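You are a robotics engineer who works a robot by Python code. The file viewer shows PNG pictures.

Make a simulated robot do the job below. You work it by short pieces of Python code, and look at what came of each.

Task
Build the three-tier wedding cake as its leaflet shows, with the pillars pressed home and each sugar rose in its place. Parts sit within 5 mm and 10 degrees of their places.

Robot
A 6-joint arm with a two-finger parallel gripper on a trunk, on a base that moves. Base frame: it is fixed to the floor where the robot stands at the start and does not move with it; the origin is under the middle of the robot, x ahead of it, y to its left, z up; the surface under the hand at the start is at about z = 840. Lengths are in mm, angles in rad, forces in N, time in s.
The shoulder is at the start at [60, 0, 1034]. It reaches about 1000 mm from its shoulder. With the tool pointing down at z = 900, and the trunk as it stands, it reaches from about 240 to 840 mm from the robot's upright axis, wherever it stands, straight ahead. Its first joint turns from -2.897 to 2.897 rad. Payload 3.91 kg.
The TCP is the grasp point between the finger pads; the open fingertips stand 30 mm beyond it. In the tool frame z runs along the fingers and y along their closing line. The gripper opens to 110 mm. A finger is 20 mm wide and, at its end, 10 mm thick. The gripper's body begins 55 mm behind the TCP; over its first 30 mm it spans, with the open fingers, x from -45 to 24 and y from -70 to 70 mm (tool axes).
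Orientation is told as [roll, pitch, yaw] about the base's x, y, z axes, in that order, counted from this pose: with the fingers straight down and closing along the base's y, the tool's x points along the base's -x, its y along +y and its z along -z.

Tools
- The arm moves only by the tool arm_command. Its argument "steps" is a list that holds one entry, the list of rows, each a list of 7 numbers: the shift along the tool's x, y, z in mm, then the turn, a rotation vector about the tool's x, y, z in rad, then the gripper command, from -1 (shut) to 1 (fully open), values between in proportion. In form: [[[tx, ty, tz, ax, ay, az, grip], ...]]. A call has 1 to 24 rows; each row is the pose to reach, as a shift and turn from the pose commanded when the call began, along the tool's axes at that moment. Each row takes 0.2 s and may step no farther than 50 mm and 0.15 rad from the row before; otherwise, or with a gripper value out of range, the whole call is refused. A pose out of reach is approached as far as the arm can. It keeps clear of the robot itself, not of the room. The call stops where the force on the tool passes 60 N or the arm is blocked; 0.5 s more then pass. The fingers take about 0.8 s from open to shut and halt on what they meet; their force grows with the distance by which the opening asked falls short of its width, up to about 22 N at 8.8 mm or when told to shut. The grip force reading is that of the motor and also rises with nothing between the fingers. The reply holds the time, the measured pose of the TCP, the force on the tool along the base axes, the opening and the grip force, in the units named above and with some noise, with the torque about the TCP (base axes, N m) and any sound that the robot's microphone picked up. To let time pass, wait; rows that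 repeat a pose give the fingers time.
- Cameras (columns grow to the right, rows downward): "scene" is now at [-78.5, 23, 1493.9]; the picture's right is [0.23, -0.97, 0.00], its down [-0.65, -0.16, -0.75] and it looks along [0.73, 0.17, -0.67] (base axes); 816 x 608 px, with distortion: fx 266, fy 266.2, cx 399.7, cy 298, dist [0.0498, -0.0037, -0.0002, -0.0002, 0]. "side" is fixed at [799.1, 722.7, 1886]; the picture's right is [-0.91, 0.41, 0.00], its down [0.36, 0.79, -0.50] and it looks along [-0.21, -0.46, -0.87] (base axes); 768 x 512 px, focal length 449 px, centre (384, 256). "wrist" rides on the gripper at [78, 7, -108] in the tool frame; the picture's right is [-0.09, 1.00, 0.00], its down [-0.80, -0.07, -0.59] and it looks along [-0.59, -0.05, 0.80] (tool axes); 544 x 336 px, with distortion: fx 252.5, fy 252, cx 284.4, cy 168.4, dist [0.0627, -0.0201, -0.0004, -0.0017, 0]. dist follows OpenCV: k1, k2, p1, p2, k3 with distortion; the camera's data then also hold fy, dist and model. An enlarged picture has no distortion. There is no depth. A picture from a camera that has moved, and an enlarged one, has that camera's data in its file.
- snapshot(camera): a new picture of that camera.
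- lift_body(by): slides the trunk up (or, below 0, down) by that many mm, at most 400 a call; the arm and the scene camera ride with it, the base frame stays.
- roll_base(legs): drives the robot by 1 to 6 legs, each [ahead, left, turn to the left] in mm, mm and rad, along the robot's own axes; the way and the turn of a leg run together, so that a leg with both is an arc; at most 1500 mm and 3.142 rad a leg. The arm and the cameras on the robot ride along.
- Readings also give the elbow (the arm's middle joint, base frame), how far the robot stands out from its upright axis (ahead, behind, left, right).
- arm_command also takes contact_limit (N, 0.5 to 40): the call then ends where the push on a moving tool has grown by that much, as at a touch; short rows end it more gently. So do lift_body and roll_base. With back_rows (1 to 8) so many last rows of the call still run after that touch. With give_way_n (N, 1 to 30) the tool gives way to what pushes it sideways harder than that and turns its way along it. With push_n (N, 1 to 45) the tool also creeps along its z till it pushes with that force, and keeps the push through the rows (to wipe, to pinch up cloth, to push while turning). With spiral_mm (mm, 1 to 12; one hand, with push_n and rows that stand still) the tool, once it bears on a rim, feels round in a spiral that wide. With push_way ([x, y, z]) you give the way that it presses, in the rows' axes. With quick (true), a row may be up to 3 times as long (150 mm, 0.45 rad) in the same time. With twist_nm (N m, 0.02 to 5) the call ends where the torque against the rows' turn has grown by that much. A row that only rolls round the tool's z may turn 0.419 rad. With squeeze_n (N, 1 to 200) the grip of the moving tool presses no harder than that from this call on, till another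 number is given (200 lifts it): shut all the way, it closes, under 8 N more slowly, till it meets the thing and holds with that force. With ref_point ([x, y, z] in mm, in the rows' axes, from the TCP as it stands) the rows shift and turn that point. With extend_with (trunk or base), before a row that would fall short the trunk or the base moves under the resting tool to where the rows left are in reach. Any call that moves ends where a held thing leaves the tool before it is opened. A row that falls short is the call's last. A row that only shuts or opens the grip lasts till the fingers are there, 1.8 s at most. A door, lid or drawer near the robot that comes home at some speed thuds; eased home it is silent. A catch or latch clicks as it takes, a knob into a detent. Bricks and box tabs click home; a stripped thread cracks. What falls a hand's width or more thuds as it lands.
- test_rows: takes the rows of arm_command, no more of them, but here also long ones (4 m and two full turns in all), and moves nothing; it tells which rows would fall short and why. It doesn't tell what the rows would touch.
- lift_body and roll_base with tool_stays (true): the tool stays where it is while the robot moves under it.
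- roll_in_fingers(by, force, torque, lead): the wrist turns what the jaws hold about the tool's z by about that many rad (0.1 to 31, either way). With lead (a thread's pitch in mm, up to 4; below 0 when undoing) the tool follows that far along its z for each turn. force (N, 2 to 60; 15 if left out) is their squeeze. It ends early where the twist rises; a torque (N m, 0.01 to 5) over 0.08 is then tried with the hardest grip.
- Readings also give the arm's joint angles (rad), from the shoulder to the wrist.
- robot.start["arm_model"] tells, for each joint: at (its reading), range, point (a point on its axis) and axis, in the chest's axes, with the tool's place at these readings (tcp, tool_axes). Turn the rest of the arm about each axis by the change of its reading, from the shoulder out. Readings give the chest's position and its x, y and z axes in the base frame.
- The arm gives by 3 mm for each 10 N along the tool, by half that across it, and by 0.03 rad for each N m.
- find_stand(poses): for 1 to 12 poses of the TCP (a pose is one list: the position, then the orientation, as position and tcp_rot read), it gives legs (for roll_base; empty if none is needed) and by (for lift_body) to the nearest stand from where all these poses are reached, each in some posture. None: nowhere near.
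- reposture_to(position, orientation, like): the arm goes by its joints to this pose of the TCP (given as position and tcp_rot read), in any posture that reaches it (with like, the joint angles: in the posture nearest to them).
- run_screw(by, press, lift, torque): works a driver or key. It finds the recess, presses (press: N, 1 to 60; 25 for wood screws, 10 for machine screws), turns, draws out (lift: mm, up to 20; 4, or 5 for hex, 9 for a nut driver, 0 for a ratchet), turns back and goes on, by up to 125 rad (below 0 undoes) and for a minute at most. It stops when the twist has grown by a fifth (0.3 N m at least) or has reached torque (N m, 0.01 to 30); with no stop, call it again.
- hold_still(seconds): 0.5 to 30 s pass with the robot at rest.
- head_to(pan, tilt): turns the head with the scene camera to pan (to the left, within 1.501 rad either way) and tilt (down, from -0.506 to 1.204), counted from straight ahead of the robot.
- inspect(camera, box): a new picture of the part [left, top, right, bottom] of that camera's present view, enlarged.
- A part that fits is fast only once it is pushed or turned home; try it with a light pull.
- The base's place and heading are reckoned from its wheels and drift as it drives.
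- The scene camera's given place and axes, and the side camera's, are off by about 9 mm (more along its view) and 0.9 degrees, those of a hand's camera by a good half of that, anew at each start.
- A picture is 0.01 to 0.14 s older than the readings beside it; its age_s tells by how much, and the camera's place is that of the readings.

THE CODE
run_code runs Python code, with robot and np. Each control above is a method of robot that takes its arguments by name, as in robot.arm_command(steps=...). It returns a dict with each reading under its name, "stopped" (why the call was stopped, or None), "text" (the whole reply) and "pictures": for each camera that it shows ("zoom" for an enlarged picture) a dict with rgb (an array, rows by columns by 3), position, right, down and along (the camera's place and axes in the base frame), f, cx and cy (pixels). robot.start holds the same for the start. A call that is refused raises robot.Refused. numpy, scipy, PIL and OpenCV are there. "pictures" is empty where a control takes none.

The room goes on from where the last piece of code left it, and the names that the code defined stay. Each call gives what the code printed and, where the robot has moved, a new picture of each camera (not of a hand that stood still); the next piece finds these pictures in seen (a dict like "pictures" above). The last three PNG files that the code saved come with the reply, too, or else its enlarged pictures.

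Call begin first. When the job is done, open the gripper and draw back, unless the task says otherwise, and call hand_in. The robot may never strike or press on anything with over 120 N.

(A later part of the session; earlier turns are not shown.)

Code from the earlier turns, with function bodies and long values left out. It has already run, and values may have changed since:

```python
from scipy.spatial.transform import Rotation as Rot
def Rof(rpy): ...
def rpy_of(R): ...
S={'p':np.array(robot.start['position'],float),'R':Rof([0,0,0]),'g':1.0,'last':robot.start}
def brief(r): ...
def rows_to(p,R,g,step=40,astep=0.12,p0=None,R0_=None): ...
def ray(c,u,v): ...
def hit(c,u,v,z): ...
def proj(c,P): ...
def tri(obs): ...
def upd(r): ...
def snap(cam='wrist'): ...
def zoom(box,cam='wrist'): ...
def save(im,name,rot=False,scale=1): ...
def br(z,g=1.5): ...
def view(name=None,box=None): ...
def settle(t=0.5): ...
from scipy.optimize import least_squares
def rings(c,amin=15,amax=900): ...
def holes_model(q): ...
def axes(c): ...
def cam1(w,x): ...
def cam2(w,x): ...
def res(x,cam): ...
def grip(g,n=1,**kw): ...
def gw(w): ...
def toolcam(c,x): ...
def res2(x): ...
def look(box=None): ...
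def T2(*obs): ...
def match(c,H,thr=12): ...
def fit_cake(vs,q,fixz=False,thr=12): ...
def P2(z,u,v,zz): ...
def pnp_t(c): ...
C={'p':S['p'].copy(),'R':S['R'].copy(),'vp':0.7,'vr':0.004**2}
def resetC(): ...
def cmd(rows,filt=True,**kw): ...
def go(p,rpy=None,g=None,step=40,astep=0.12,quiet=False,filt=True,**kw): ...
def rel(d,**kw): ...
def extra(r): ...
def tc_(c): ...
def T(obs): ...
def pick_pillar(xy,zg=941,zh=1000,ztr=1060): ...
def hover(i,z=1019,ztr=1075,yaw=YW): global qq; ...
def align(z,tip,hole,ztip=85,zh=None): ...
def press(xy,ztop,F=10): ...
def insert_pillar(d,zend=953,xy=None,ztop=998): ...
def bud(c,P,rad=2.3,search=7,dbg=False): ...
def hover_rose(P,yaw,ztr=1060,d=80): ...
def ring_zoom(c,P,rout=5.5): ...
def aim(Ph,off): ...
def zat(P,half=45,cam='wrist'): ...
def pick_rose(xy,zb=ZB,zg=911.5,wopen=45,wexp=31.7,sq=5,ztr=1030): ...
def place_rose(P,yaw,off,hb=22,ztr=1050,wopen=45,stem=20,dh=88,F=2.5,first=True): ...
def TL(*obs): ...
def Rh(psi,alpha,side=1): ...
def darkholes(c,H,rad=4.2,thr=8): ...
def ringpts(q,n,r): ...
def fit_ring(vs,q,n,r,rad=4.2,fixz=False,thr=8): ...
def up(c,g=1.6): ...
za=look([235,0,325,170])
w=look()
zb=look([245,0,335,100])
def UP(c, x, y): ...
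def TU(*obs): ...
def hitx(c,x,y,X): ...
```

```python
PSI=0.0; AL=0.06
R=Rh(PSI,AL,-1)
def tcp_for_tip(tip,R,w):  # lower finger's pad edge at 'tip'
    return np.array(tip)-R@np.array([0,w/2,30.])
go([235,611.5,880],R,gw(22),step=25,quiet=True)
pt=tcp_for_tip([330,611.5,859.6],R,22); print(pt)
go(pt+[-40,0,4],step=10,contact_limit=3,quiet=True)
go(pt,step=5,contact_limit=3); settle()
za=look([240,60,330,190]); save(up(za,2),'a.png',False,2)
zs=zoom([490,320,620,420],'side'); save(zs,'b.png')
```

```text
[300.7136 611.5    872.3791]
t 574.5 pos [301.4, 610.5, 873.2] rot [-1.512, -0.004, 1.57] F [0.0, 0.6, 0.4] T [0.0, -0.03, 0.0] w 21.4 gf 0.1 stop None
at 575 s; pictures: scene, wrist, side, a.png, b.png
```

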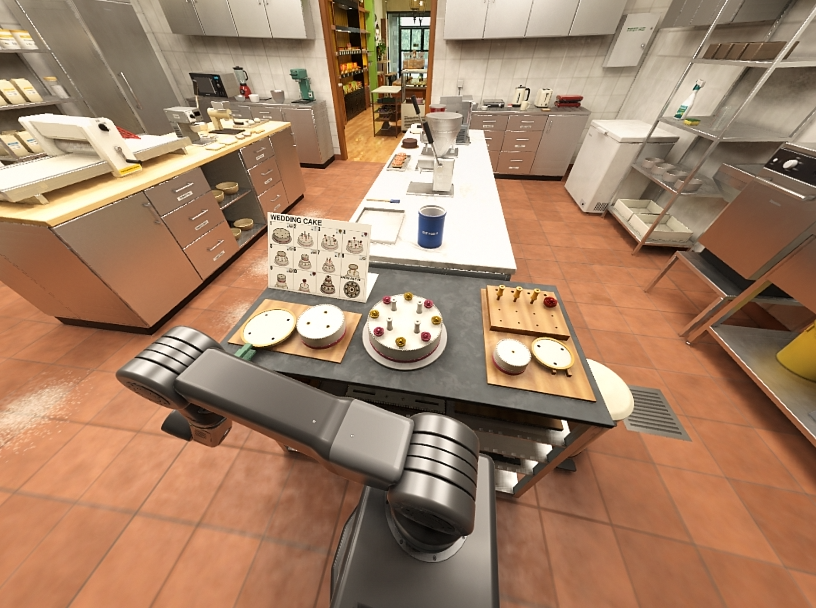

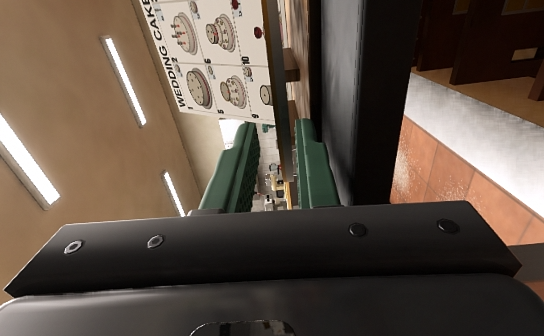

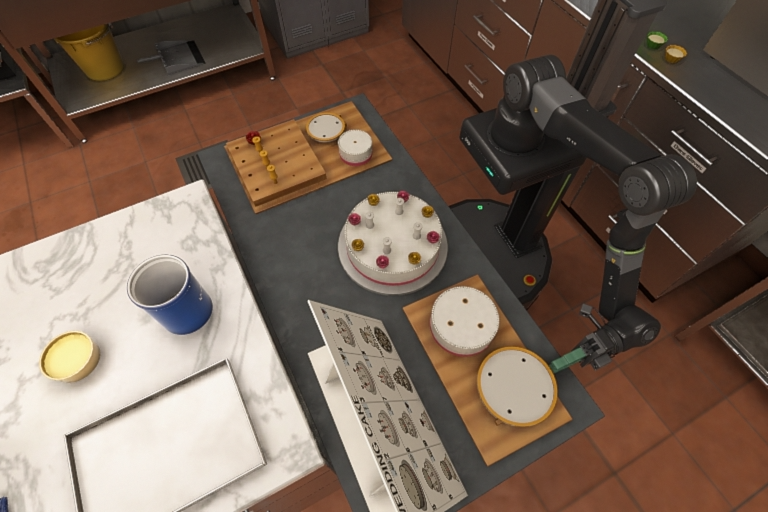

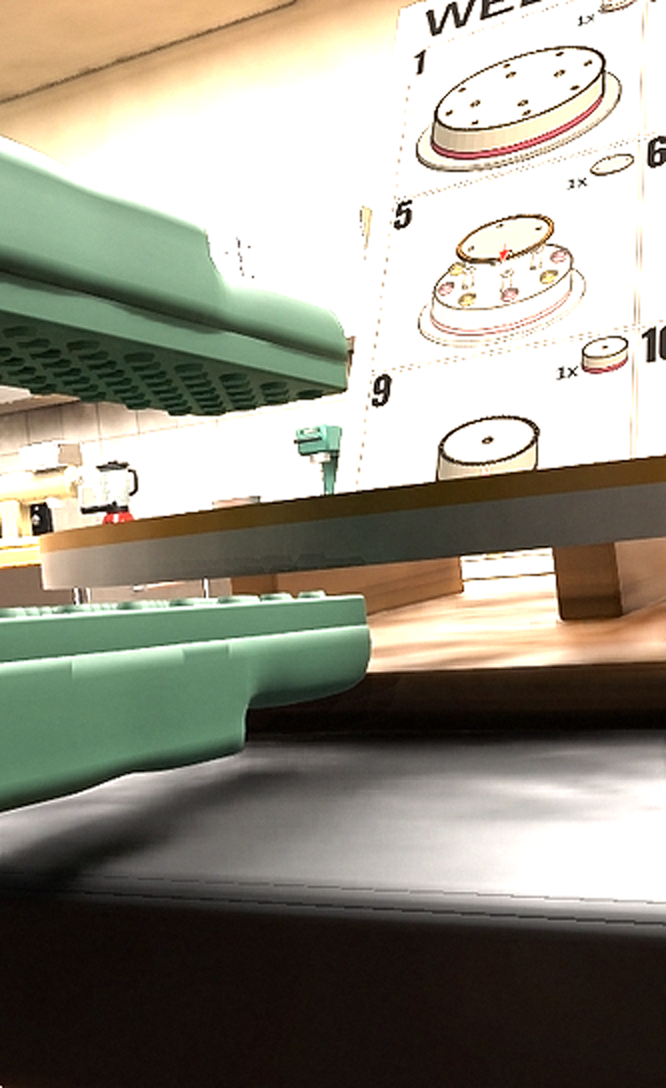

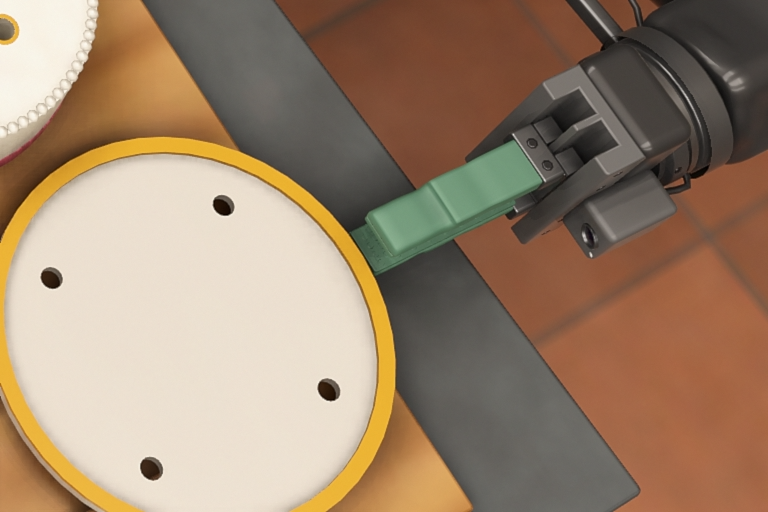

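```python
r=rel([30,0,0],step=2.5,contact_limit=3); settle()
za=look([240,60,330,190]); zs0=zoom([470,330,590,440],'side')
if not r['stopped']:
    # close in step with the lower pad staying under the plate, then level
    tip=C['p']+C['R']@np.array([0,11,30.]); print(tip)
    R1=Rh(PSI,0.0,-1)
    go(tcp_for_tip([tip[0],tip[1],863.0],R1,20),R1,step=1,astep=0.015,quiet=True)
    go(tcp_for_tip([tip[0],tip[1],864.0],R1,9),R1,g=gw(9),step=1.2,quiet=True)
    r=grip(-1); r=settle(1); brief(r); print(extra(r))
    r=rel([0,0,12],step=2); r=settle(2); brief(r); print(extra(r))
zb=look([240,60,330,190]); zs=zoom([470,330,590,440],'side')
save(up(za,2),'a.png',False,1.5); save(up(zb,2),'b.png',False,1.5); save(np.vstack([zs0['rgb'],zs['rgb']]),'c.png')
```

```text
t 577.7 pos [330.5, 613.6, 871.5] rot [-1.512, -0.004, 1.57] F [-0.2, -0.2, 0.2] T [0.02, 0.01, 0.01] w 21.4 gf 0.0 stop None
[360.0795 611.7283 859.5929]
t 582.1 pos [329.8, 612.7, 867.0] rot [-1.565, 0.001, 1.569] F [-0.6, -0.1, -0.2] T [0.01, 0.12, 0.02] w 8.3 gf 22.4 stop None
['mean force: [-0.36, -0.05, -0.11]']
t 583.7 pos [330.7, 611.1, 880.1] rot [-1.568, 0.001, 1.57] F [0.1, -0.5, -1.4] T [-0.03, 0.14, 0.01] w 8.3 gf 22.0 stop None
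t 585.7 pos [330.7, 611.1, 880.1] rot [-1.568, 0.001, 1.57] F [-0.3, -0.4, -0.8] T [0.01, 0.14, 0.0] w 8.3 gf 22.6 stop None
['mean force: [-0.11, -0.05, -1.49]']
at 586 s; pictures: scene, wrist, side, a.png, b.png, c.png
```

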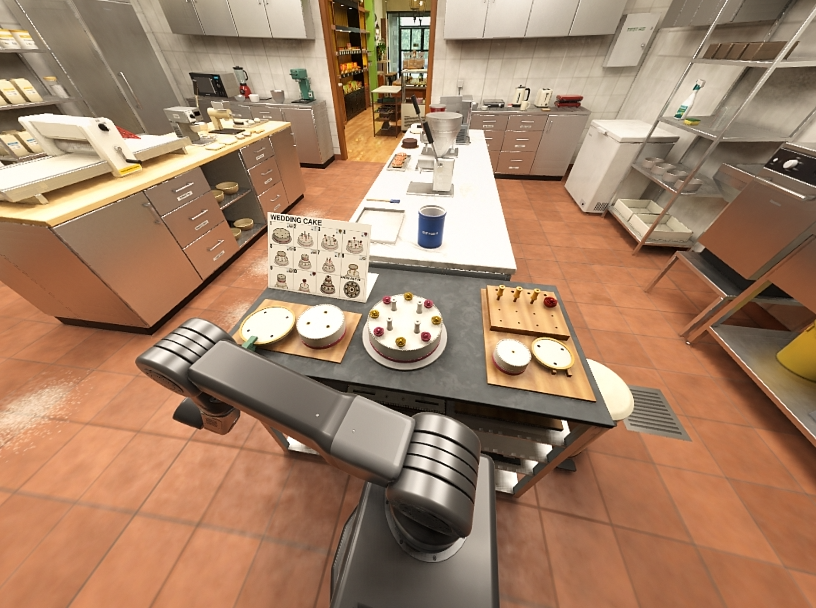

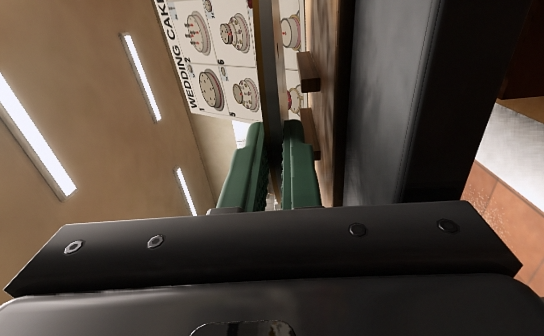

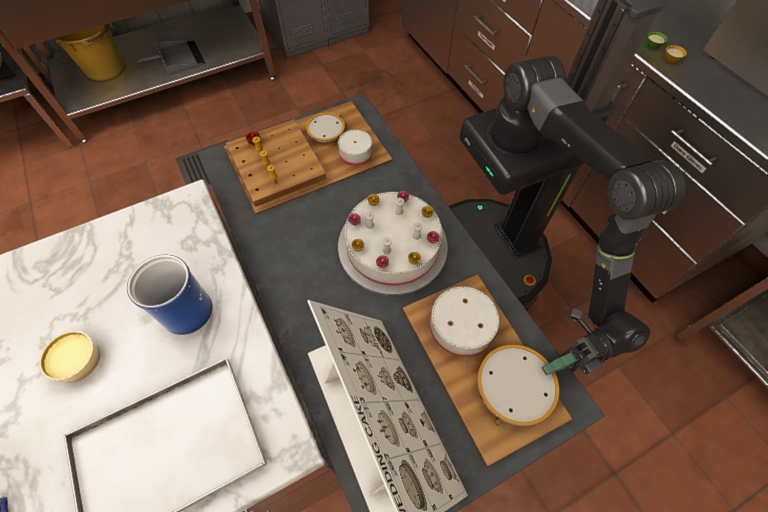

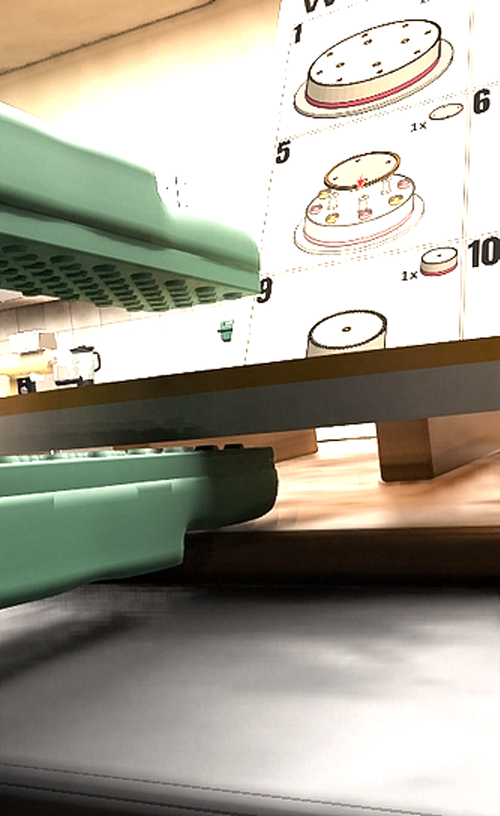

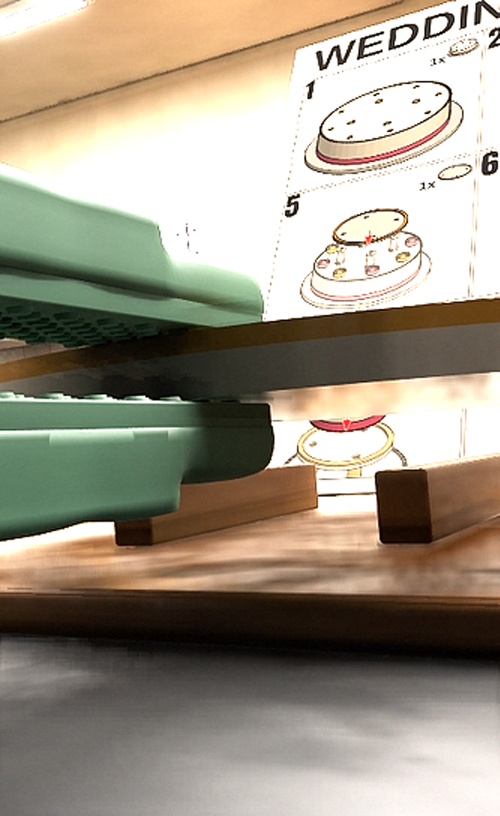

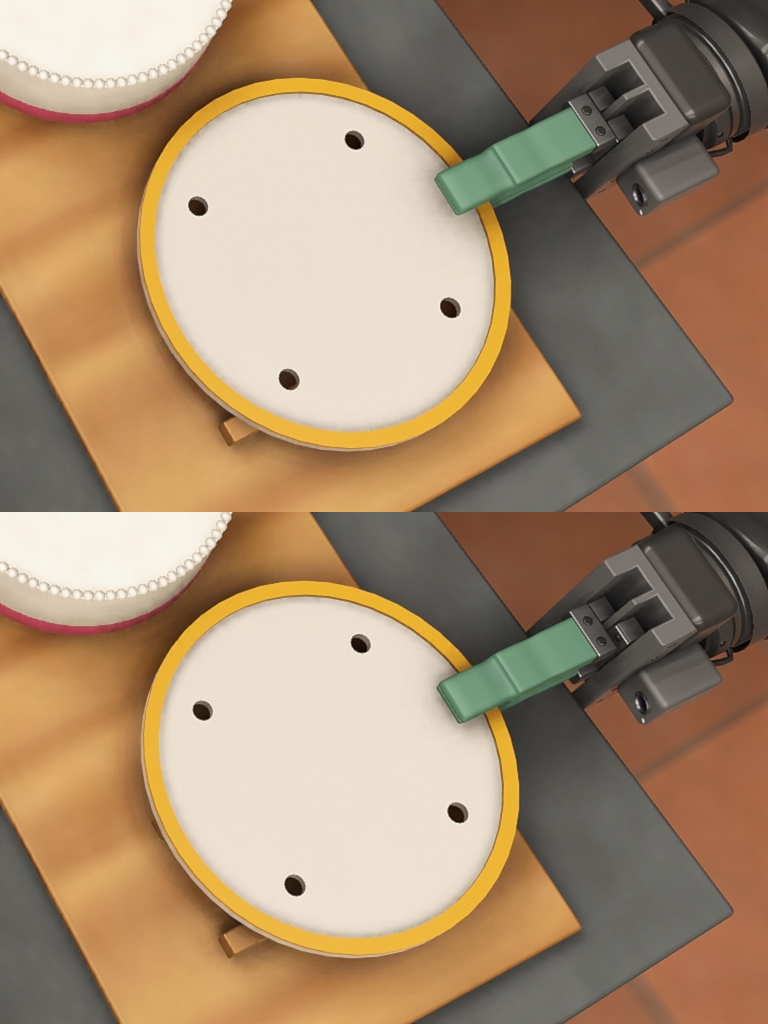

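```python
def raycirc(c,x,y,cen,Rr,far=True,sc=2):
    u,v=UP(c,x*2/sc,y*2/sc); o,d=ray(c,u,v); a=d[0]**2+d[1]**2; b=2*((o[0]-cen[0])*d[0]+(o[1]-cen[1])*d[1]); cc=(o[0]-cen[0])**2+(o[1]-cen[1])**2-Rr**2
    t=(-b+(1 if far else -1)*np.sqrt(b*b-4*a*cc))/(2*a); return (o+t*d).round(1)
cen=[424.5,611.5]
print('far',[raycirc(zb,x,y,cen,87.5,True,1.5) for x,y in [(290,420),(400,414),(490,409)]])
print('near',[raycirc(zb,x,y,cen,87.5,False,1.5) for x,y in [(290,391),(400,380),(490,373)]])
print('near before',[raycirc(za,x,y,cen,87.5,False,1.5) for x,y in [(290,432),(400,419),(490,411)]])
PLoff=np.array([0,0,0.])  # plate centre (underside) in tool frame
PLoff=C['R'].T@(np.array([424.5,611.5,0])-C['p']*[1,1,0]); print(PLoff, C['p'])
go([330,611,1040],step=20,quiet=True)
go([330,450,1040],step=25,quiet=True)
r=upd(robot.roll_base(legs=[[0,-200,0]])); settle(); resetC(); brief(r)
R=Rh(0.13,0,-1)
print(robot.test_rows(steps=[rows_to([425,145,1040],R,-1,4000,7,C['p'],C['R'])+rows_to([425,145,965],R,-1,4000,7,C['p'],C['R'])+rows_to([370,140,965],R,-1,4000,7,C['p'],C['R'])])['text'])
```

```text
far [array([497. , 660.4, 875.8]), array([509.7, 631.5, 875.1]), array([511.9, 607. , 874.5])]
near [array([340. , 588.9, 875.3]), array([344.4, 576.3, 875.5]), array([349.2, 566.9, 875.5])]
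near before [array([339.2, 591.8, 860.8]), array([343.2, 579. , 861.1]), array([347.7, 569.6, 861. ])]
[ 0.2896 -0.     94.3556] [330.1444 611.7896 880.2252]
t 591.4 pos [330.3, 257.9, 1040.8] rot [-1.571, 0.002, 1.571] F [0.1, 0.2, -2.3] T [0.03, 0.16, -0.01] w 8.3 gf 21.8 stop None
every row is in reach
at 592 s; pictures: scene, wrist, side
```

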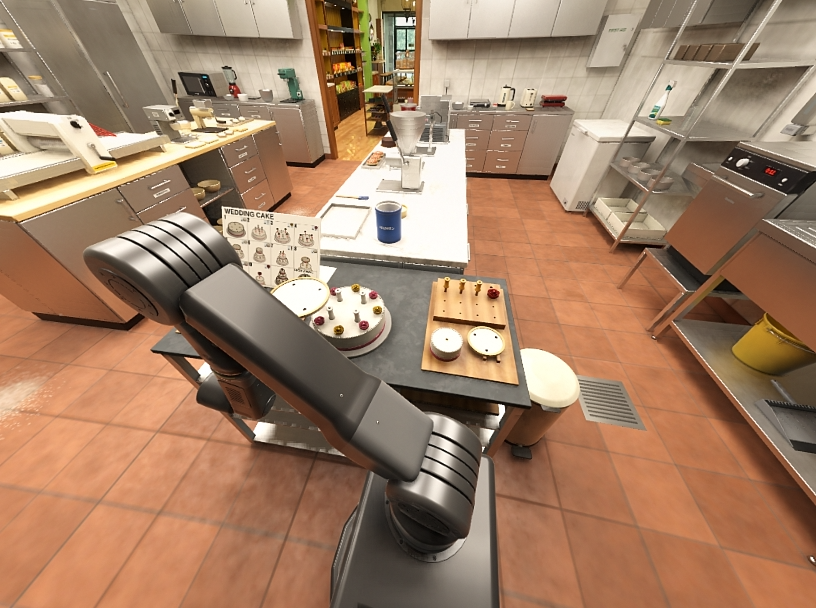

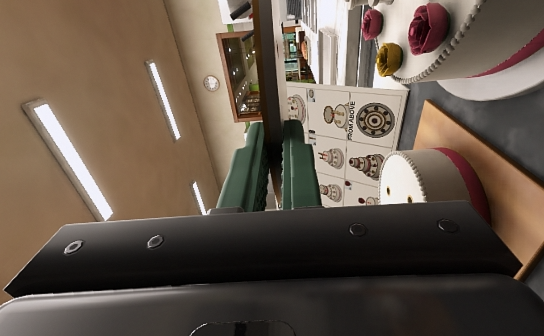

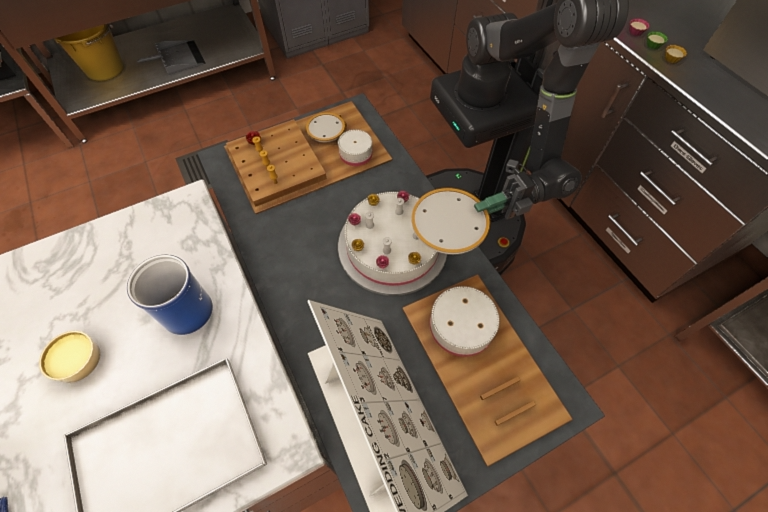

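```python
R=Rh(0.13,0,-1)
go([290,200,1040],R,quiet=True); settle()
ZS0=zoom([335,178,455,278],'side'); save(ZS0,'a.png',False,1.4)
go([380,170,1010],R,quiet=True); settle()
w=look(); za=look([262,0,402,215]); save(up(za,1.5),'b.png',False,2)
print(C['p'],S['p'])
```

```text
[ 379.8746  169.5404 1009.2896] [ 379.8  168.7 1008.3]
at 595 s; pictures: scene, wrist, side, a.png, b.png
```

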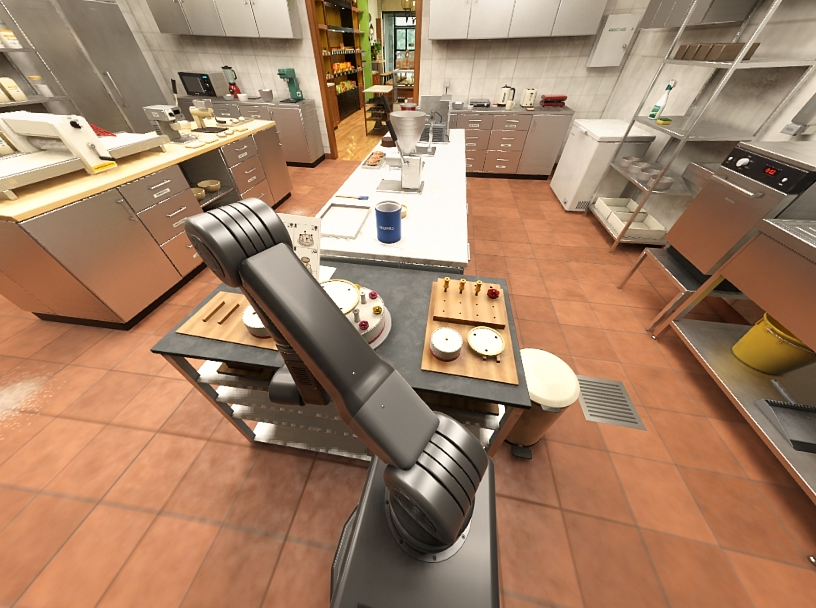

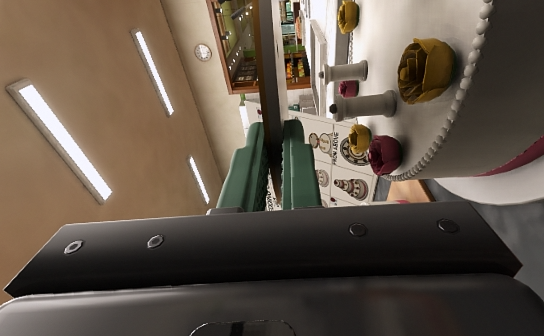

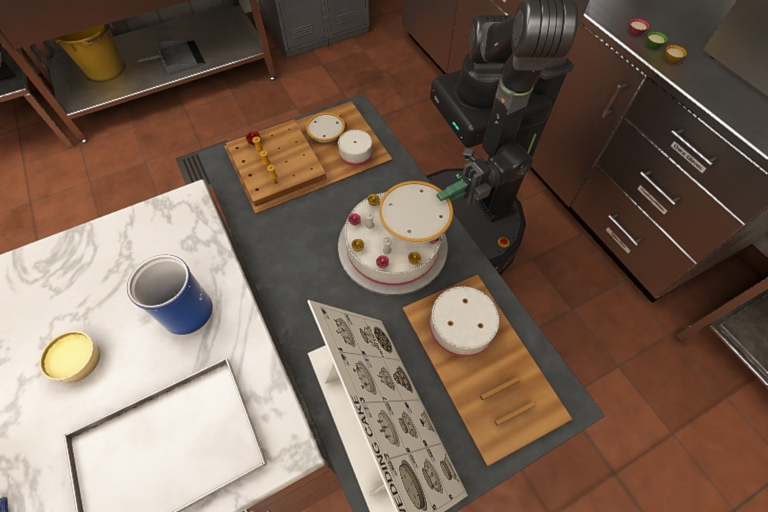

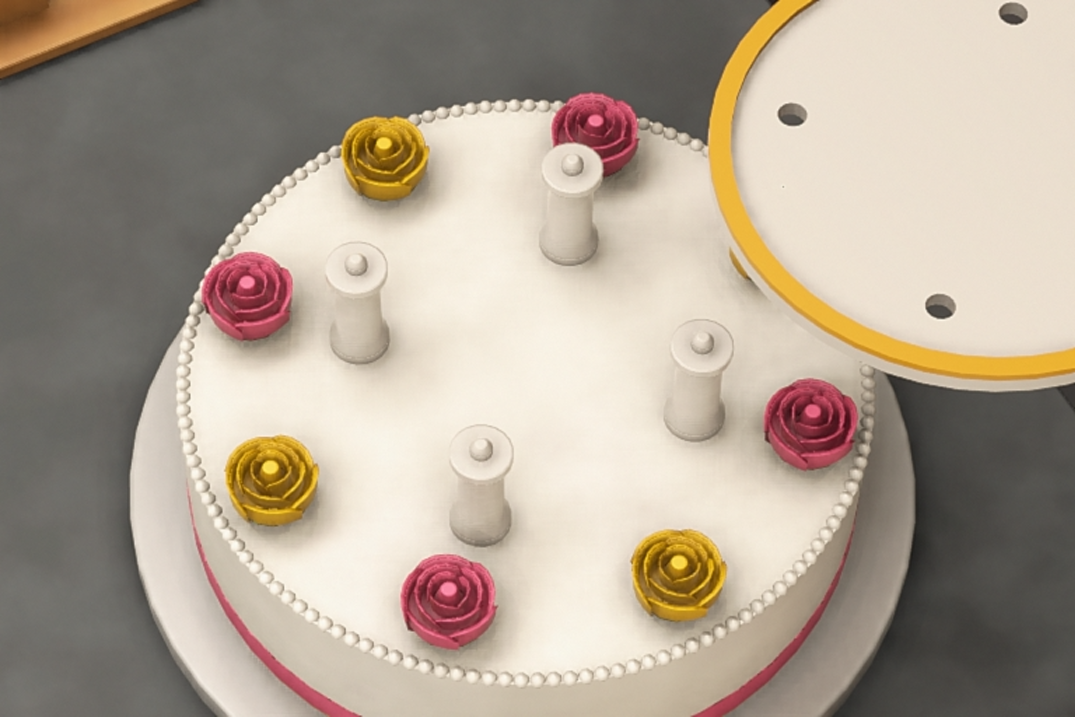

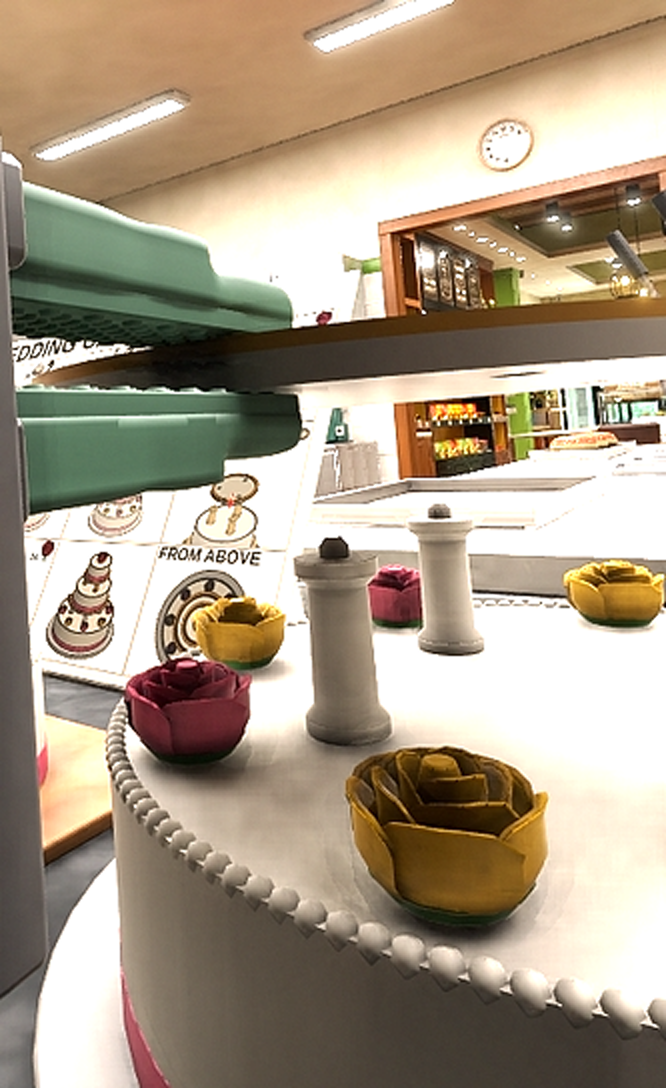

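```python
t=tc_(za)
def hit_tx(t,x,y,X=10):
    o,d=ray(t,*UP(t,x,y)); return (o+d*(X-o[0])/d[0]).round(1)
print('finger',[hit_tx(t,x,y) for x,y in [(298,394),(280,450),(224,457),(222,480),(130,497),(30,513),(30,392)]])
ob=[(1,'peg',334,538),(1,'fl',335,556),(1,'base',349,733),(0,'peg',438,506),(0,'fl',440,521),(0,'base',451,648),(7,'bud',439,761),(6,'bud',188,663),(5,'bud',240,600),(11,'bud',614,563),(4,'bud',395,567)]
def f(x):
    Hh=holes_model([x[0],x[1],x[2],x[3],62.1,103.1]); hh={'peg':x[4],'fl':x[5],'bud':x[6],'base':0}
    return np.concatenate([proj(za,Hh[i]+[0,0,hh[k]])[0]-UP(za,u,v) for i,k,u,v in ob])
s=least_squares(f,[519,155,918.7,0.886,50,44,22]); print(s.x,s.fun.round(1))
```

```text
finger [array([10. ,  5. , 28.8]), array([10. , 14.9, 19.9]), array([10. , 15.1,  0.8]), array([10. , 18.6, -0.3]), array([ 10. ,  18.9, -23.6]), array([ 10.,  19., -42.]), array([ 10. ,   5.3, -40.8])]
[519.5906 155.8514 916.6681   0.8926  50.4116  45.466   21.8882] [ 0.6  0.2  0.9 -0.  -0.4  0.1 -0.8 -0.5 -1.2 -0.1  0.5 -0.3 -0.4  0.1  0.4 -0.8 -0.4  1.7  0.2  0.   0.6 -0.2]
at 595 s; pictures: none, as the robot has not moved
```

```python
QK=np.array([519.4,155.7,916.7,0.889,62.1,103.1]); HK=holes_model(QK)
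so=[(HK[0]+[0,0,50.4],481,447),(HK[1]+[0,0,50.4],703,340),(HK[2]+[0,0,50.4],573,162),(HK[3]+[0,0,50.4],356,262)]+[(HK[i]+[0,0,22],u,v) for i,u,v in [(4,449,590),(5,679,564),(6,814,412),(8,596,122),(9,384,144),(10,247,283),(11,270,468)]]
def sidecam(c,x):
    d=dict(c); Rr=Rot.from_rotvec(x[3:6]).as_matrix(); d['position']=np.array(c['position'])+x[:3]
    for k in ('right','down','along'): d[k]=Rr@np.array(c[k])
    return d
def f(x): return np.r_[np.concatenate([proj(sidecam(ZS0,x),P)[0]-[(u+.5)/1.4-.5,(v+.5)/1.4-.5] for P,u,v in so]),x[:3]/15,x[3:]/0.025]
s=least_squares(f,np.zeros(6),x_scale=[1,1,1,.001,.001,.001]); XS=s.x; print(XS,s.fun.round(1))
def zside(box): return sidecam(zoom(box,'side'),XS)
psi=0.889-0.753; R=Rh(psi,0,-1)
tgt=np.r_[QK[:2],0]-R@PLoff*[1,1,0]; print(tgt)
go(tgt+[0,0,1000],R,step=20,quiet=True)
go(tgt+[0,0,976],step=5,contact_limit=3); settle()
zs=zside([345,185,445,265]); save(zs,'a.png')
zpl=(S['p'][2]+C['p'][2])/2-4.3+6
qf=fit_ring([zs],[QK[0],QK[1],zpl,QK[3]],4,62.1,fixz=True); print(qf[:2]-QK[:2],qf[3]-QK[3])
za=look([262,0,372,150]); save(up(za,1.5),'b.png',False,2)
```

```text
[ 3.5819  6.6019 -1.3974 -0.0009  0.0043  0.011 ] [ 0.5 -0.3  0.1 -0.3 -0.5 -0.4 -0.2 -0.5  0.3  0.3  0.6  0.9 -1.5 -0.6  0.6  0.5  0.4 -0.1  0.4 -0.1 -0.7  0.5  0.2  0.4 -0.1 -0.   0.2  0.4]
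[425.8764 143.1941   0.    ]
t 597.9 pos [427.1, 144.3, 976.7] rot [-1.57, 0.001, 1.707] F [-1.0, -0.3, -1.7] T [0.0, 0.16, -0.01] w 8.3 gf 22.0 stop None
fit [519.151 155.44  978.138   0.892] deg 51.1 rms 0.09 [4]
[-0.2489 -0.2599] 0.0026357955929589005
at 598 s; pictures: scene, wrist, side, a.png, b.png
```

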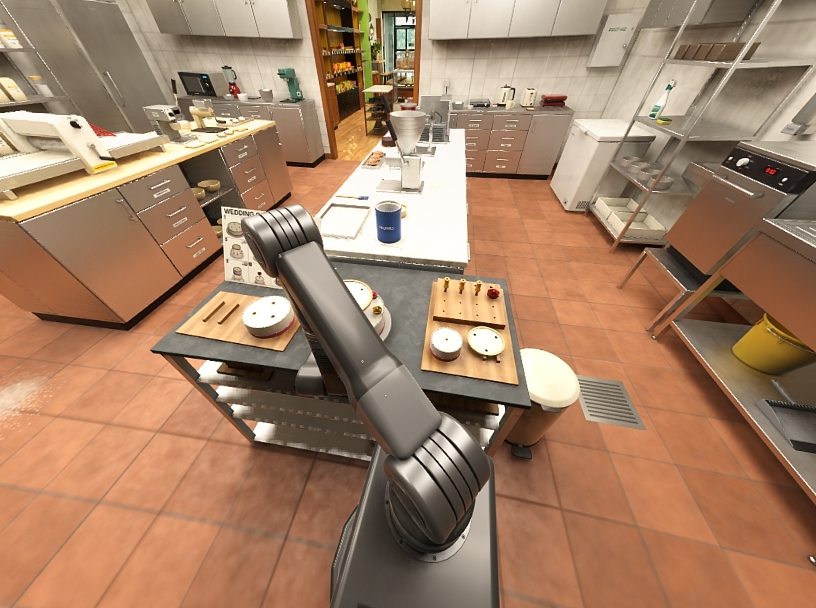

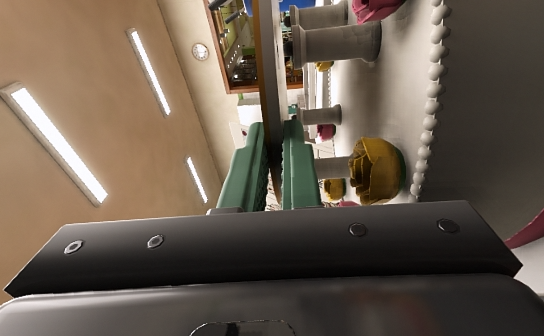

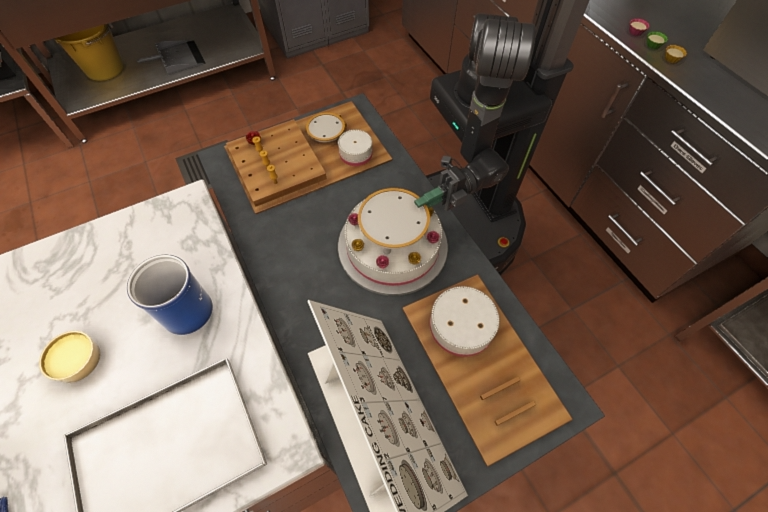

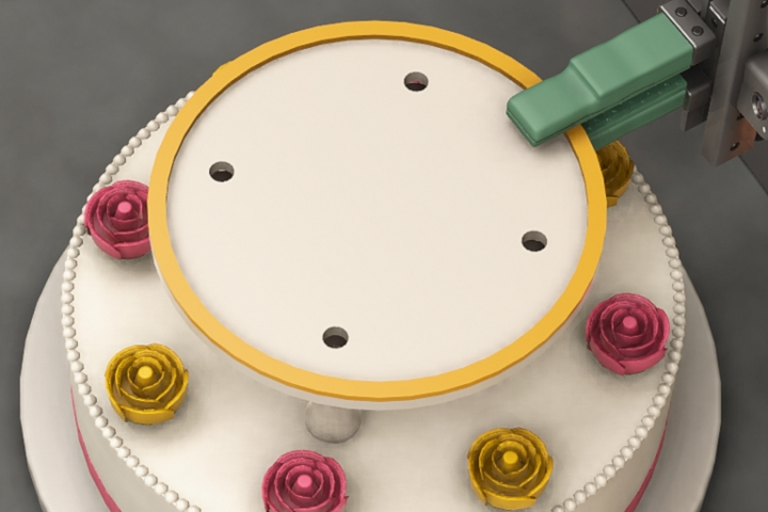

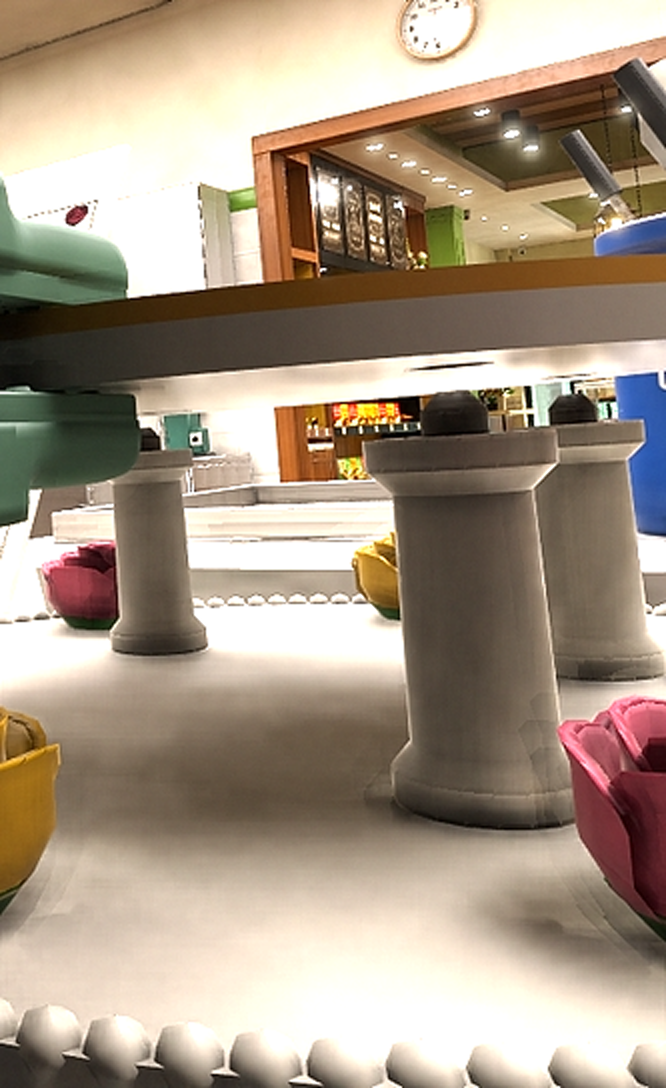

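```python
r=rel([0.1,0,-12],step=1,contact_limit=3.5); r=settle(1); brief(r); print(extra(r))
zs=zside([345,185,445,265]); save(zs,'a.png')
za=look([262,0,372,150]); save(up(za,1.5),'b.png',False,2)
```

```text
t 601.5 pos [424.8, 143.1, 967.3] rot [-1.574, -0.001, 1.708] F [0.1, -0.1, 0.6] T [0.04, 0.09, 0.0] w 8.3 gf 21.9 stop stopped in row 13: the force on the tool changed by as much as was asked; the commanded pose now lies on the row's line, as far along as the tool got
["stopped in row 13: the force on the tool changed by as much as was asked; the commanded pose now lies on the row's line, as far along as the tool got"]
t 602.5 pos [424.8, 144.9, 967.4] rot [-1.573, 0.0, 1.705] F [-0.1, 0.2, -1.5] T [0.02, 0.09, -0.01] w 8.3 gf 21.6 stop None
['mean force: [0.34, -0.05, -0.42]']
at 603 s; pictures: scene, wrist, side, a.png, b.png
```

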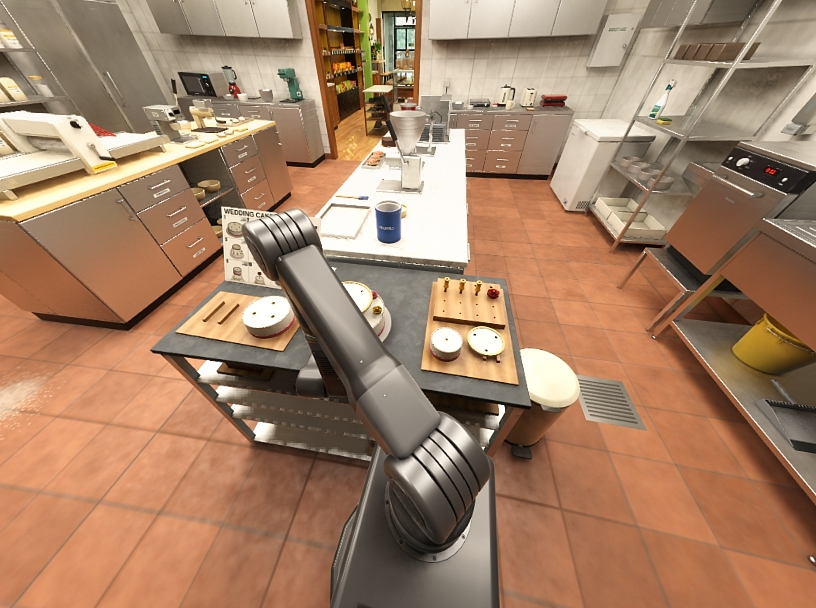

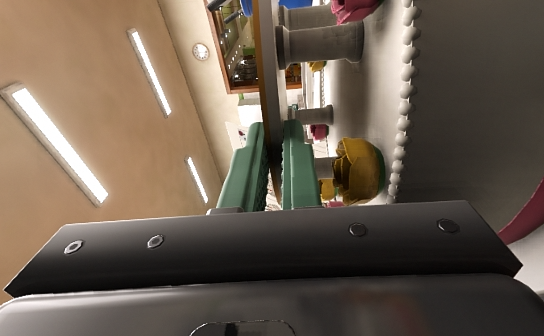

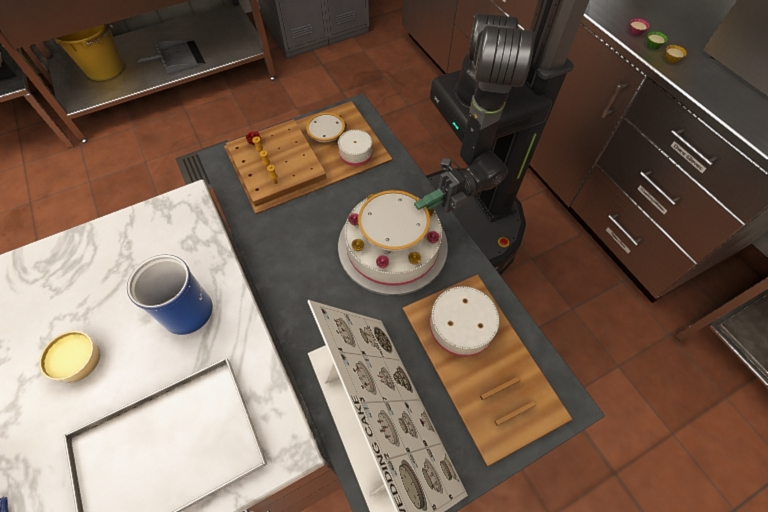

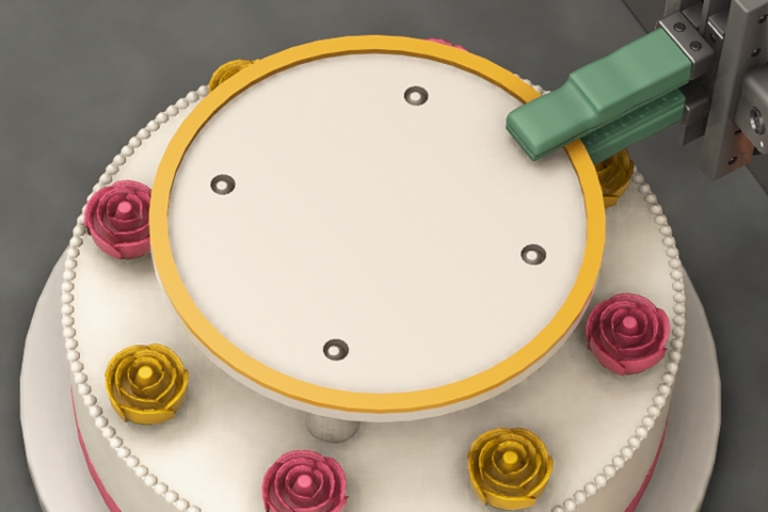

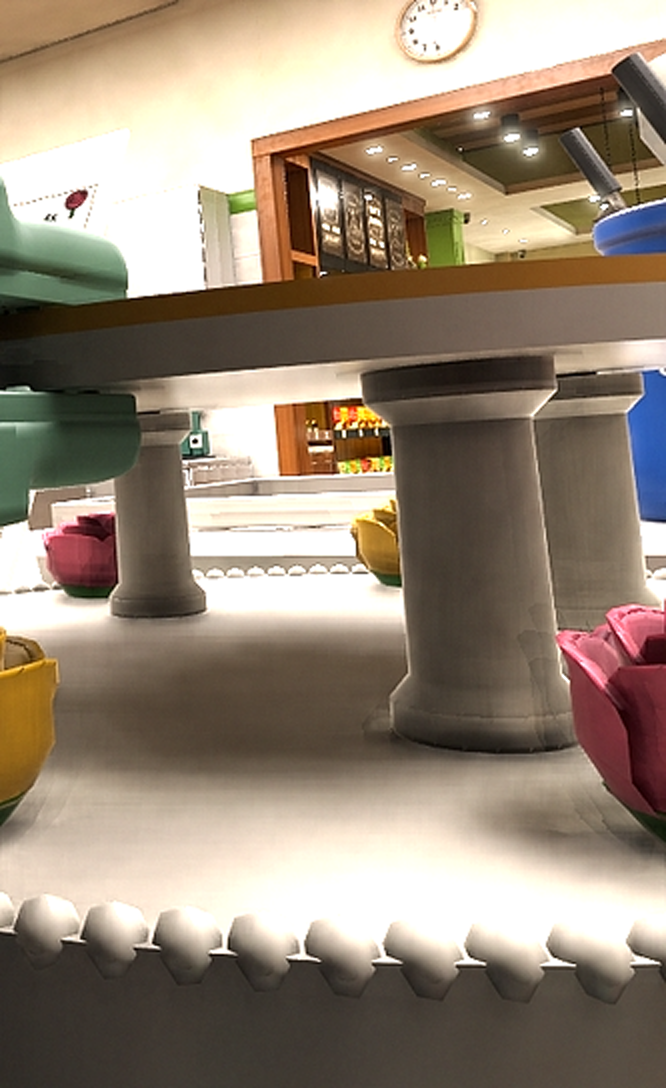

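```python
r=grip(gw(15.5)); r=settle(); brief(r); print(extra(r))
za=look([262,60,372,215]); save(up(za,1.5),'b.png',False,1.5)
r=go(C['p']-C['R'][:,2]*75+[0,0,0.5],step=5,contact_limit=3)
go(C['p']+[-30,0,60],quiet=True)
zs=zside([345,185,445,265]); save(zs,'a.png')
```

```text
t 604.0 pos [424.7, 144.7, 967.7] rot [-1.573, 0.002, 1.705] F [0.3, 0.7, 0.2] T [-0.03, -0.02, 0.01] w 15.7 gf 0.0 stop None
['mean force: [-0.02, -0.18, 0.26]']
t 607.8 pos [350.9, 135.0, 968.1] rot [-1.573, 0.002, 1.705] F [0.1, -0.2, 0.9] T [0.0, -0.01, 0.01] w 15.7 gf 0.0 stop None
at 609 s; pictures: scene, wrist, side, b.png, a.png
```

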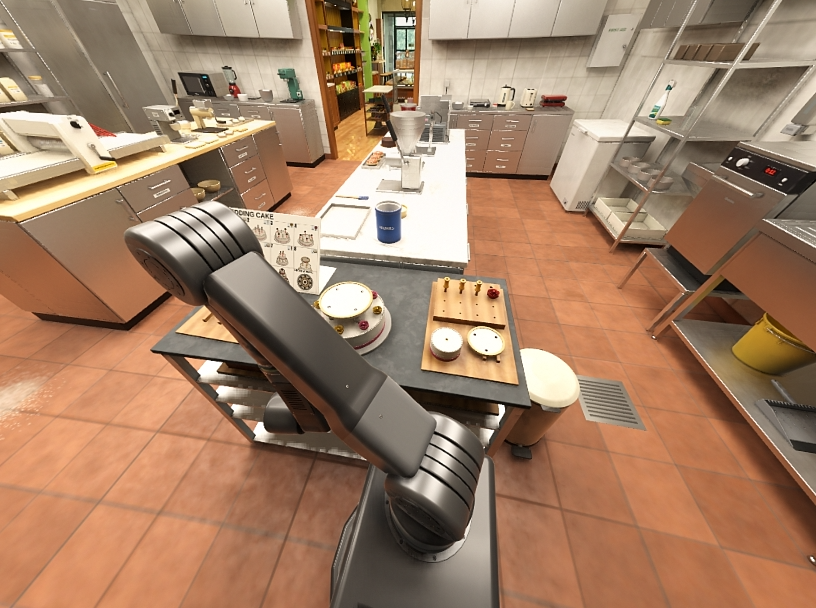

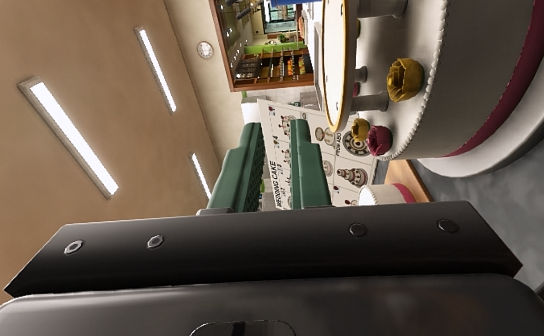

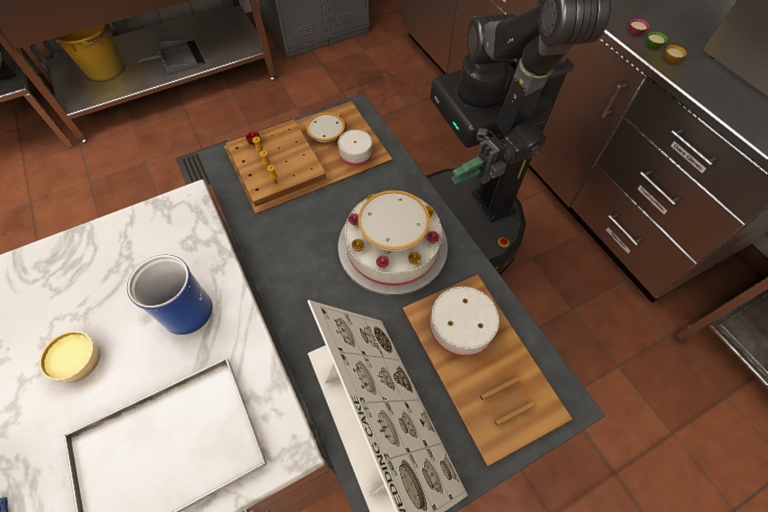

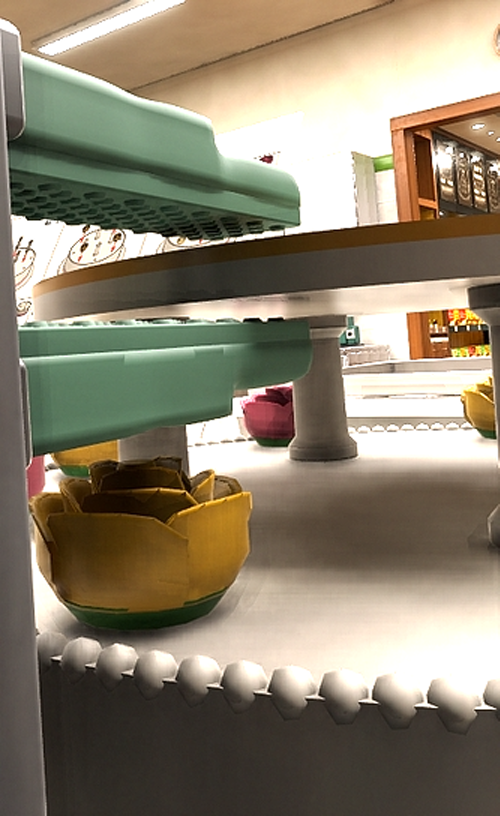

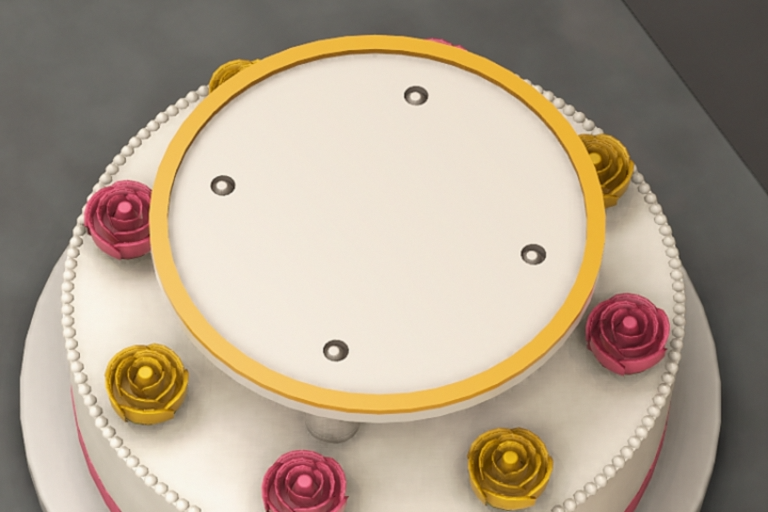

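```python
go([340,250,1090],quiet=True)
r=upd(robot.roll_base(legs=[[0,80,0]])); settle(); resetC(); print(r['robot x, y, heading'])
go([400,380,1080],[0,0,1.57],1,quiet=True); print(S['last']['joint angles'])
MV=[]
for p,o in [([430,400,1030],[0,0,1.2]),([440,430,1020],[0,0,0]),([350,440,1020],[0,0.1,0.0])]:
    go(p,o,1,quiet=True); settle(); MV.append(look())
def fit_tier(vs,q,fixz=False,thr=12):
    obs=[match(c,ringpts(q,3,40.2),thr) for c in vs]
    def f(x):
        Hh=ringpts(x,3,40.2)
        return np.concatenate([(proj(c,Hh[o[:,0].astype(int)])-o[:,1:]).ravel() for c,o in zip(vs,obs) if len(o)]+[[(x[2]-q[2])*(10 if fixz else 0.01)]])
    s=least_squares(f,q[:4]); print('tier',s.x.round(3),'deg',np.degrees(s.x[3]).round(1),'rms',np.sqrt(np.mean(s.fun**2)).round(2),[len(o) for o in obs]); return s.x
QM=fit_tier(MV,[462,431,904,0.024])
save(np.vstack([MV[0]['rgb'],MV[2]['rgb']]),'a.png',False,2)
```

```text
[5.5, -116.6, -0.0]
[-1.077, 0.796, 0.0, 1.101, 0.005, 1.241, -0.494]
tier [461.233 432.741 905.342   0.025] deg 1.4 rms 0.63 [3, 3, 2]
at 623 s; pictures: scene, wrist, side, a.png
```

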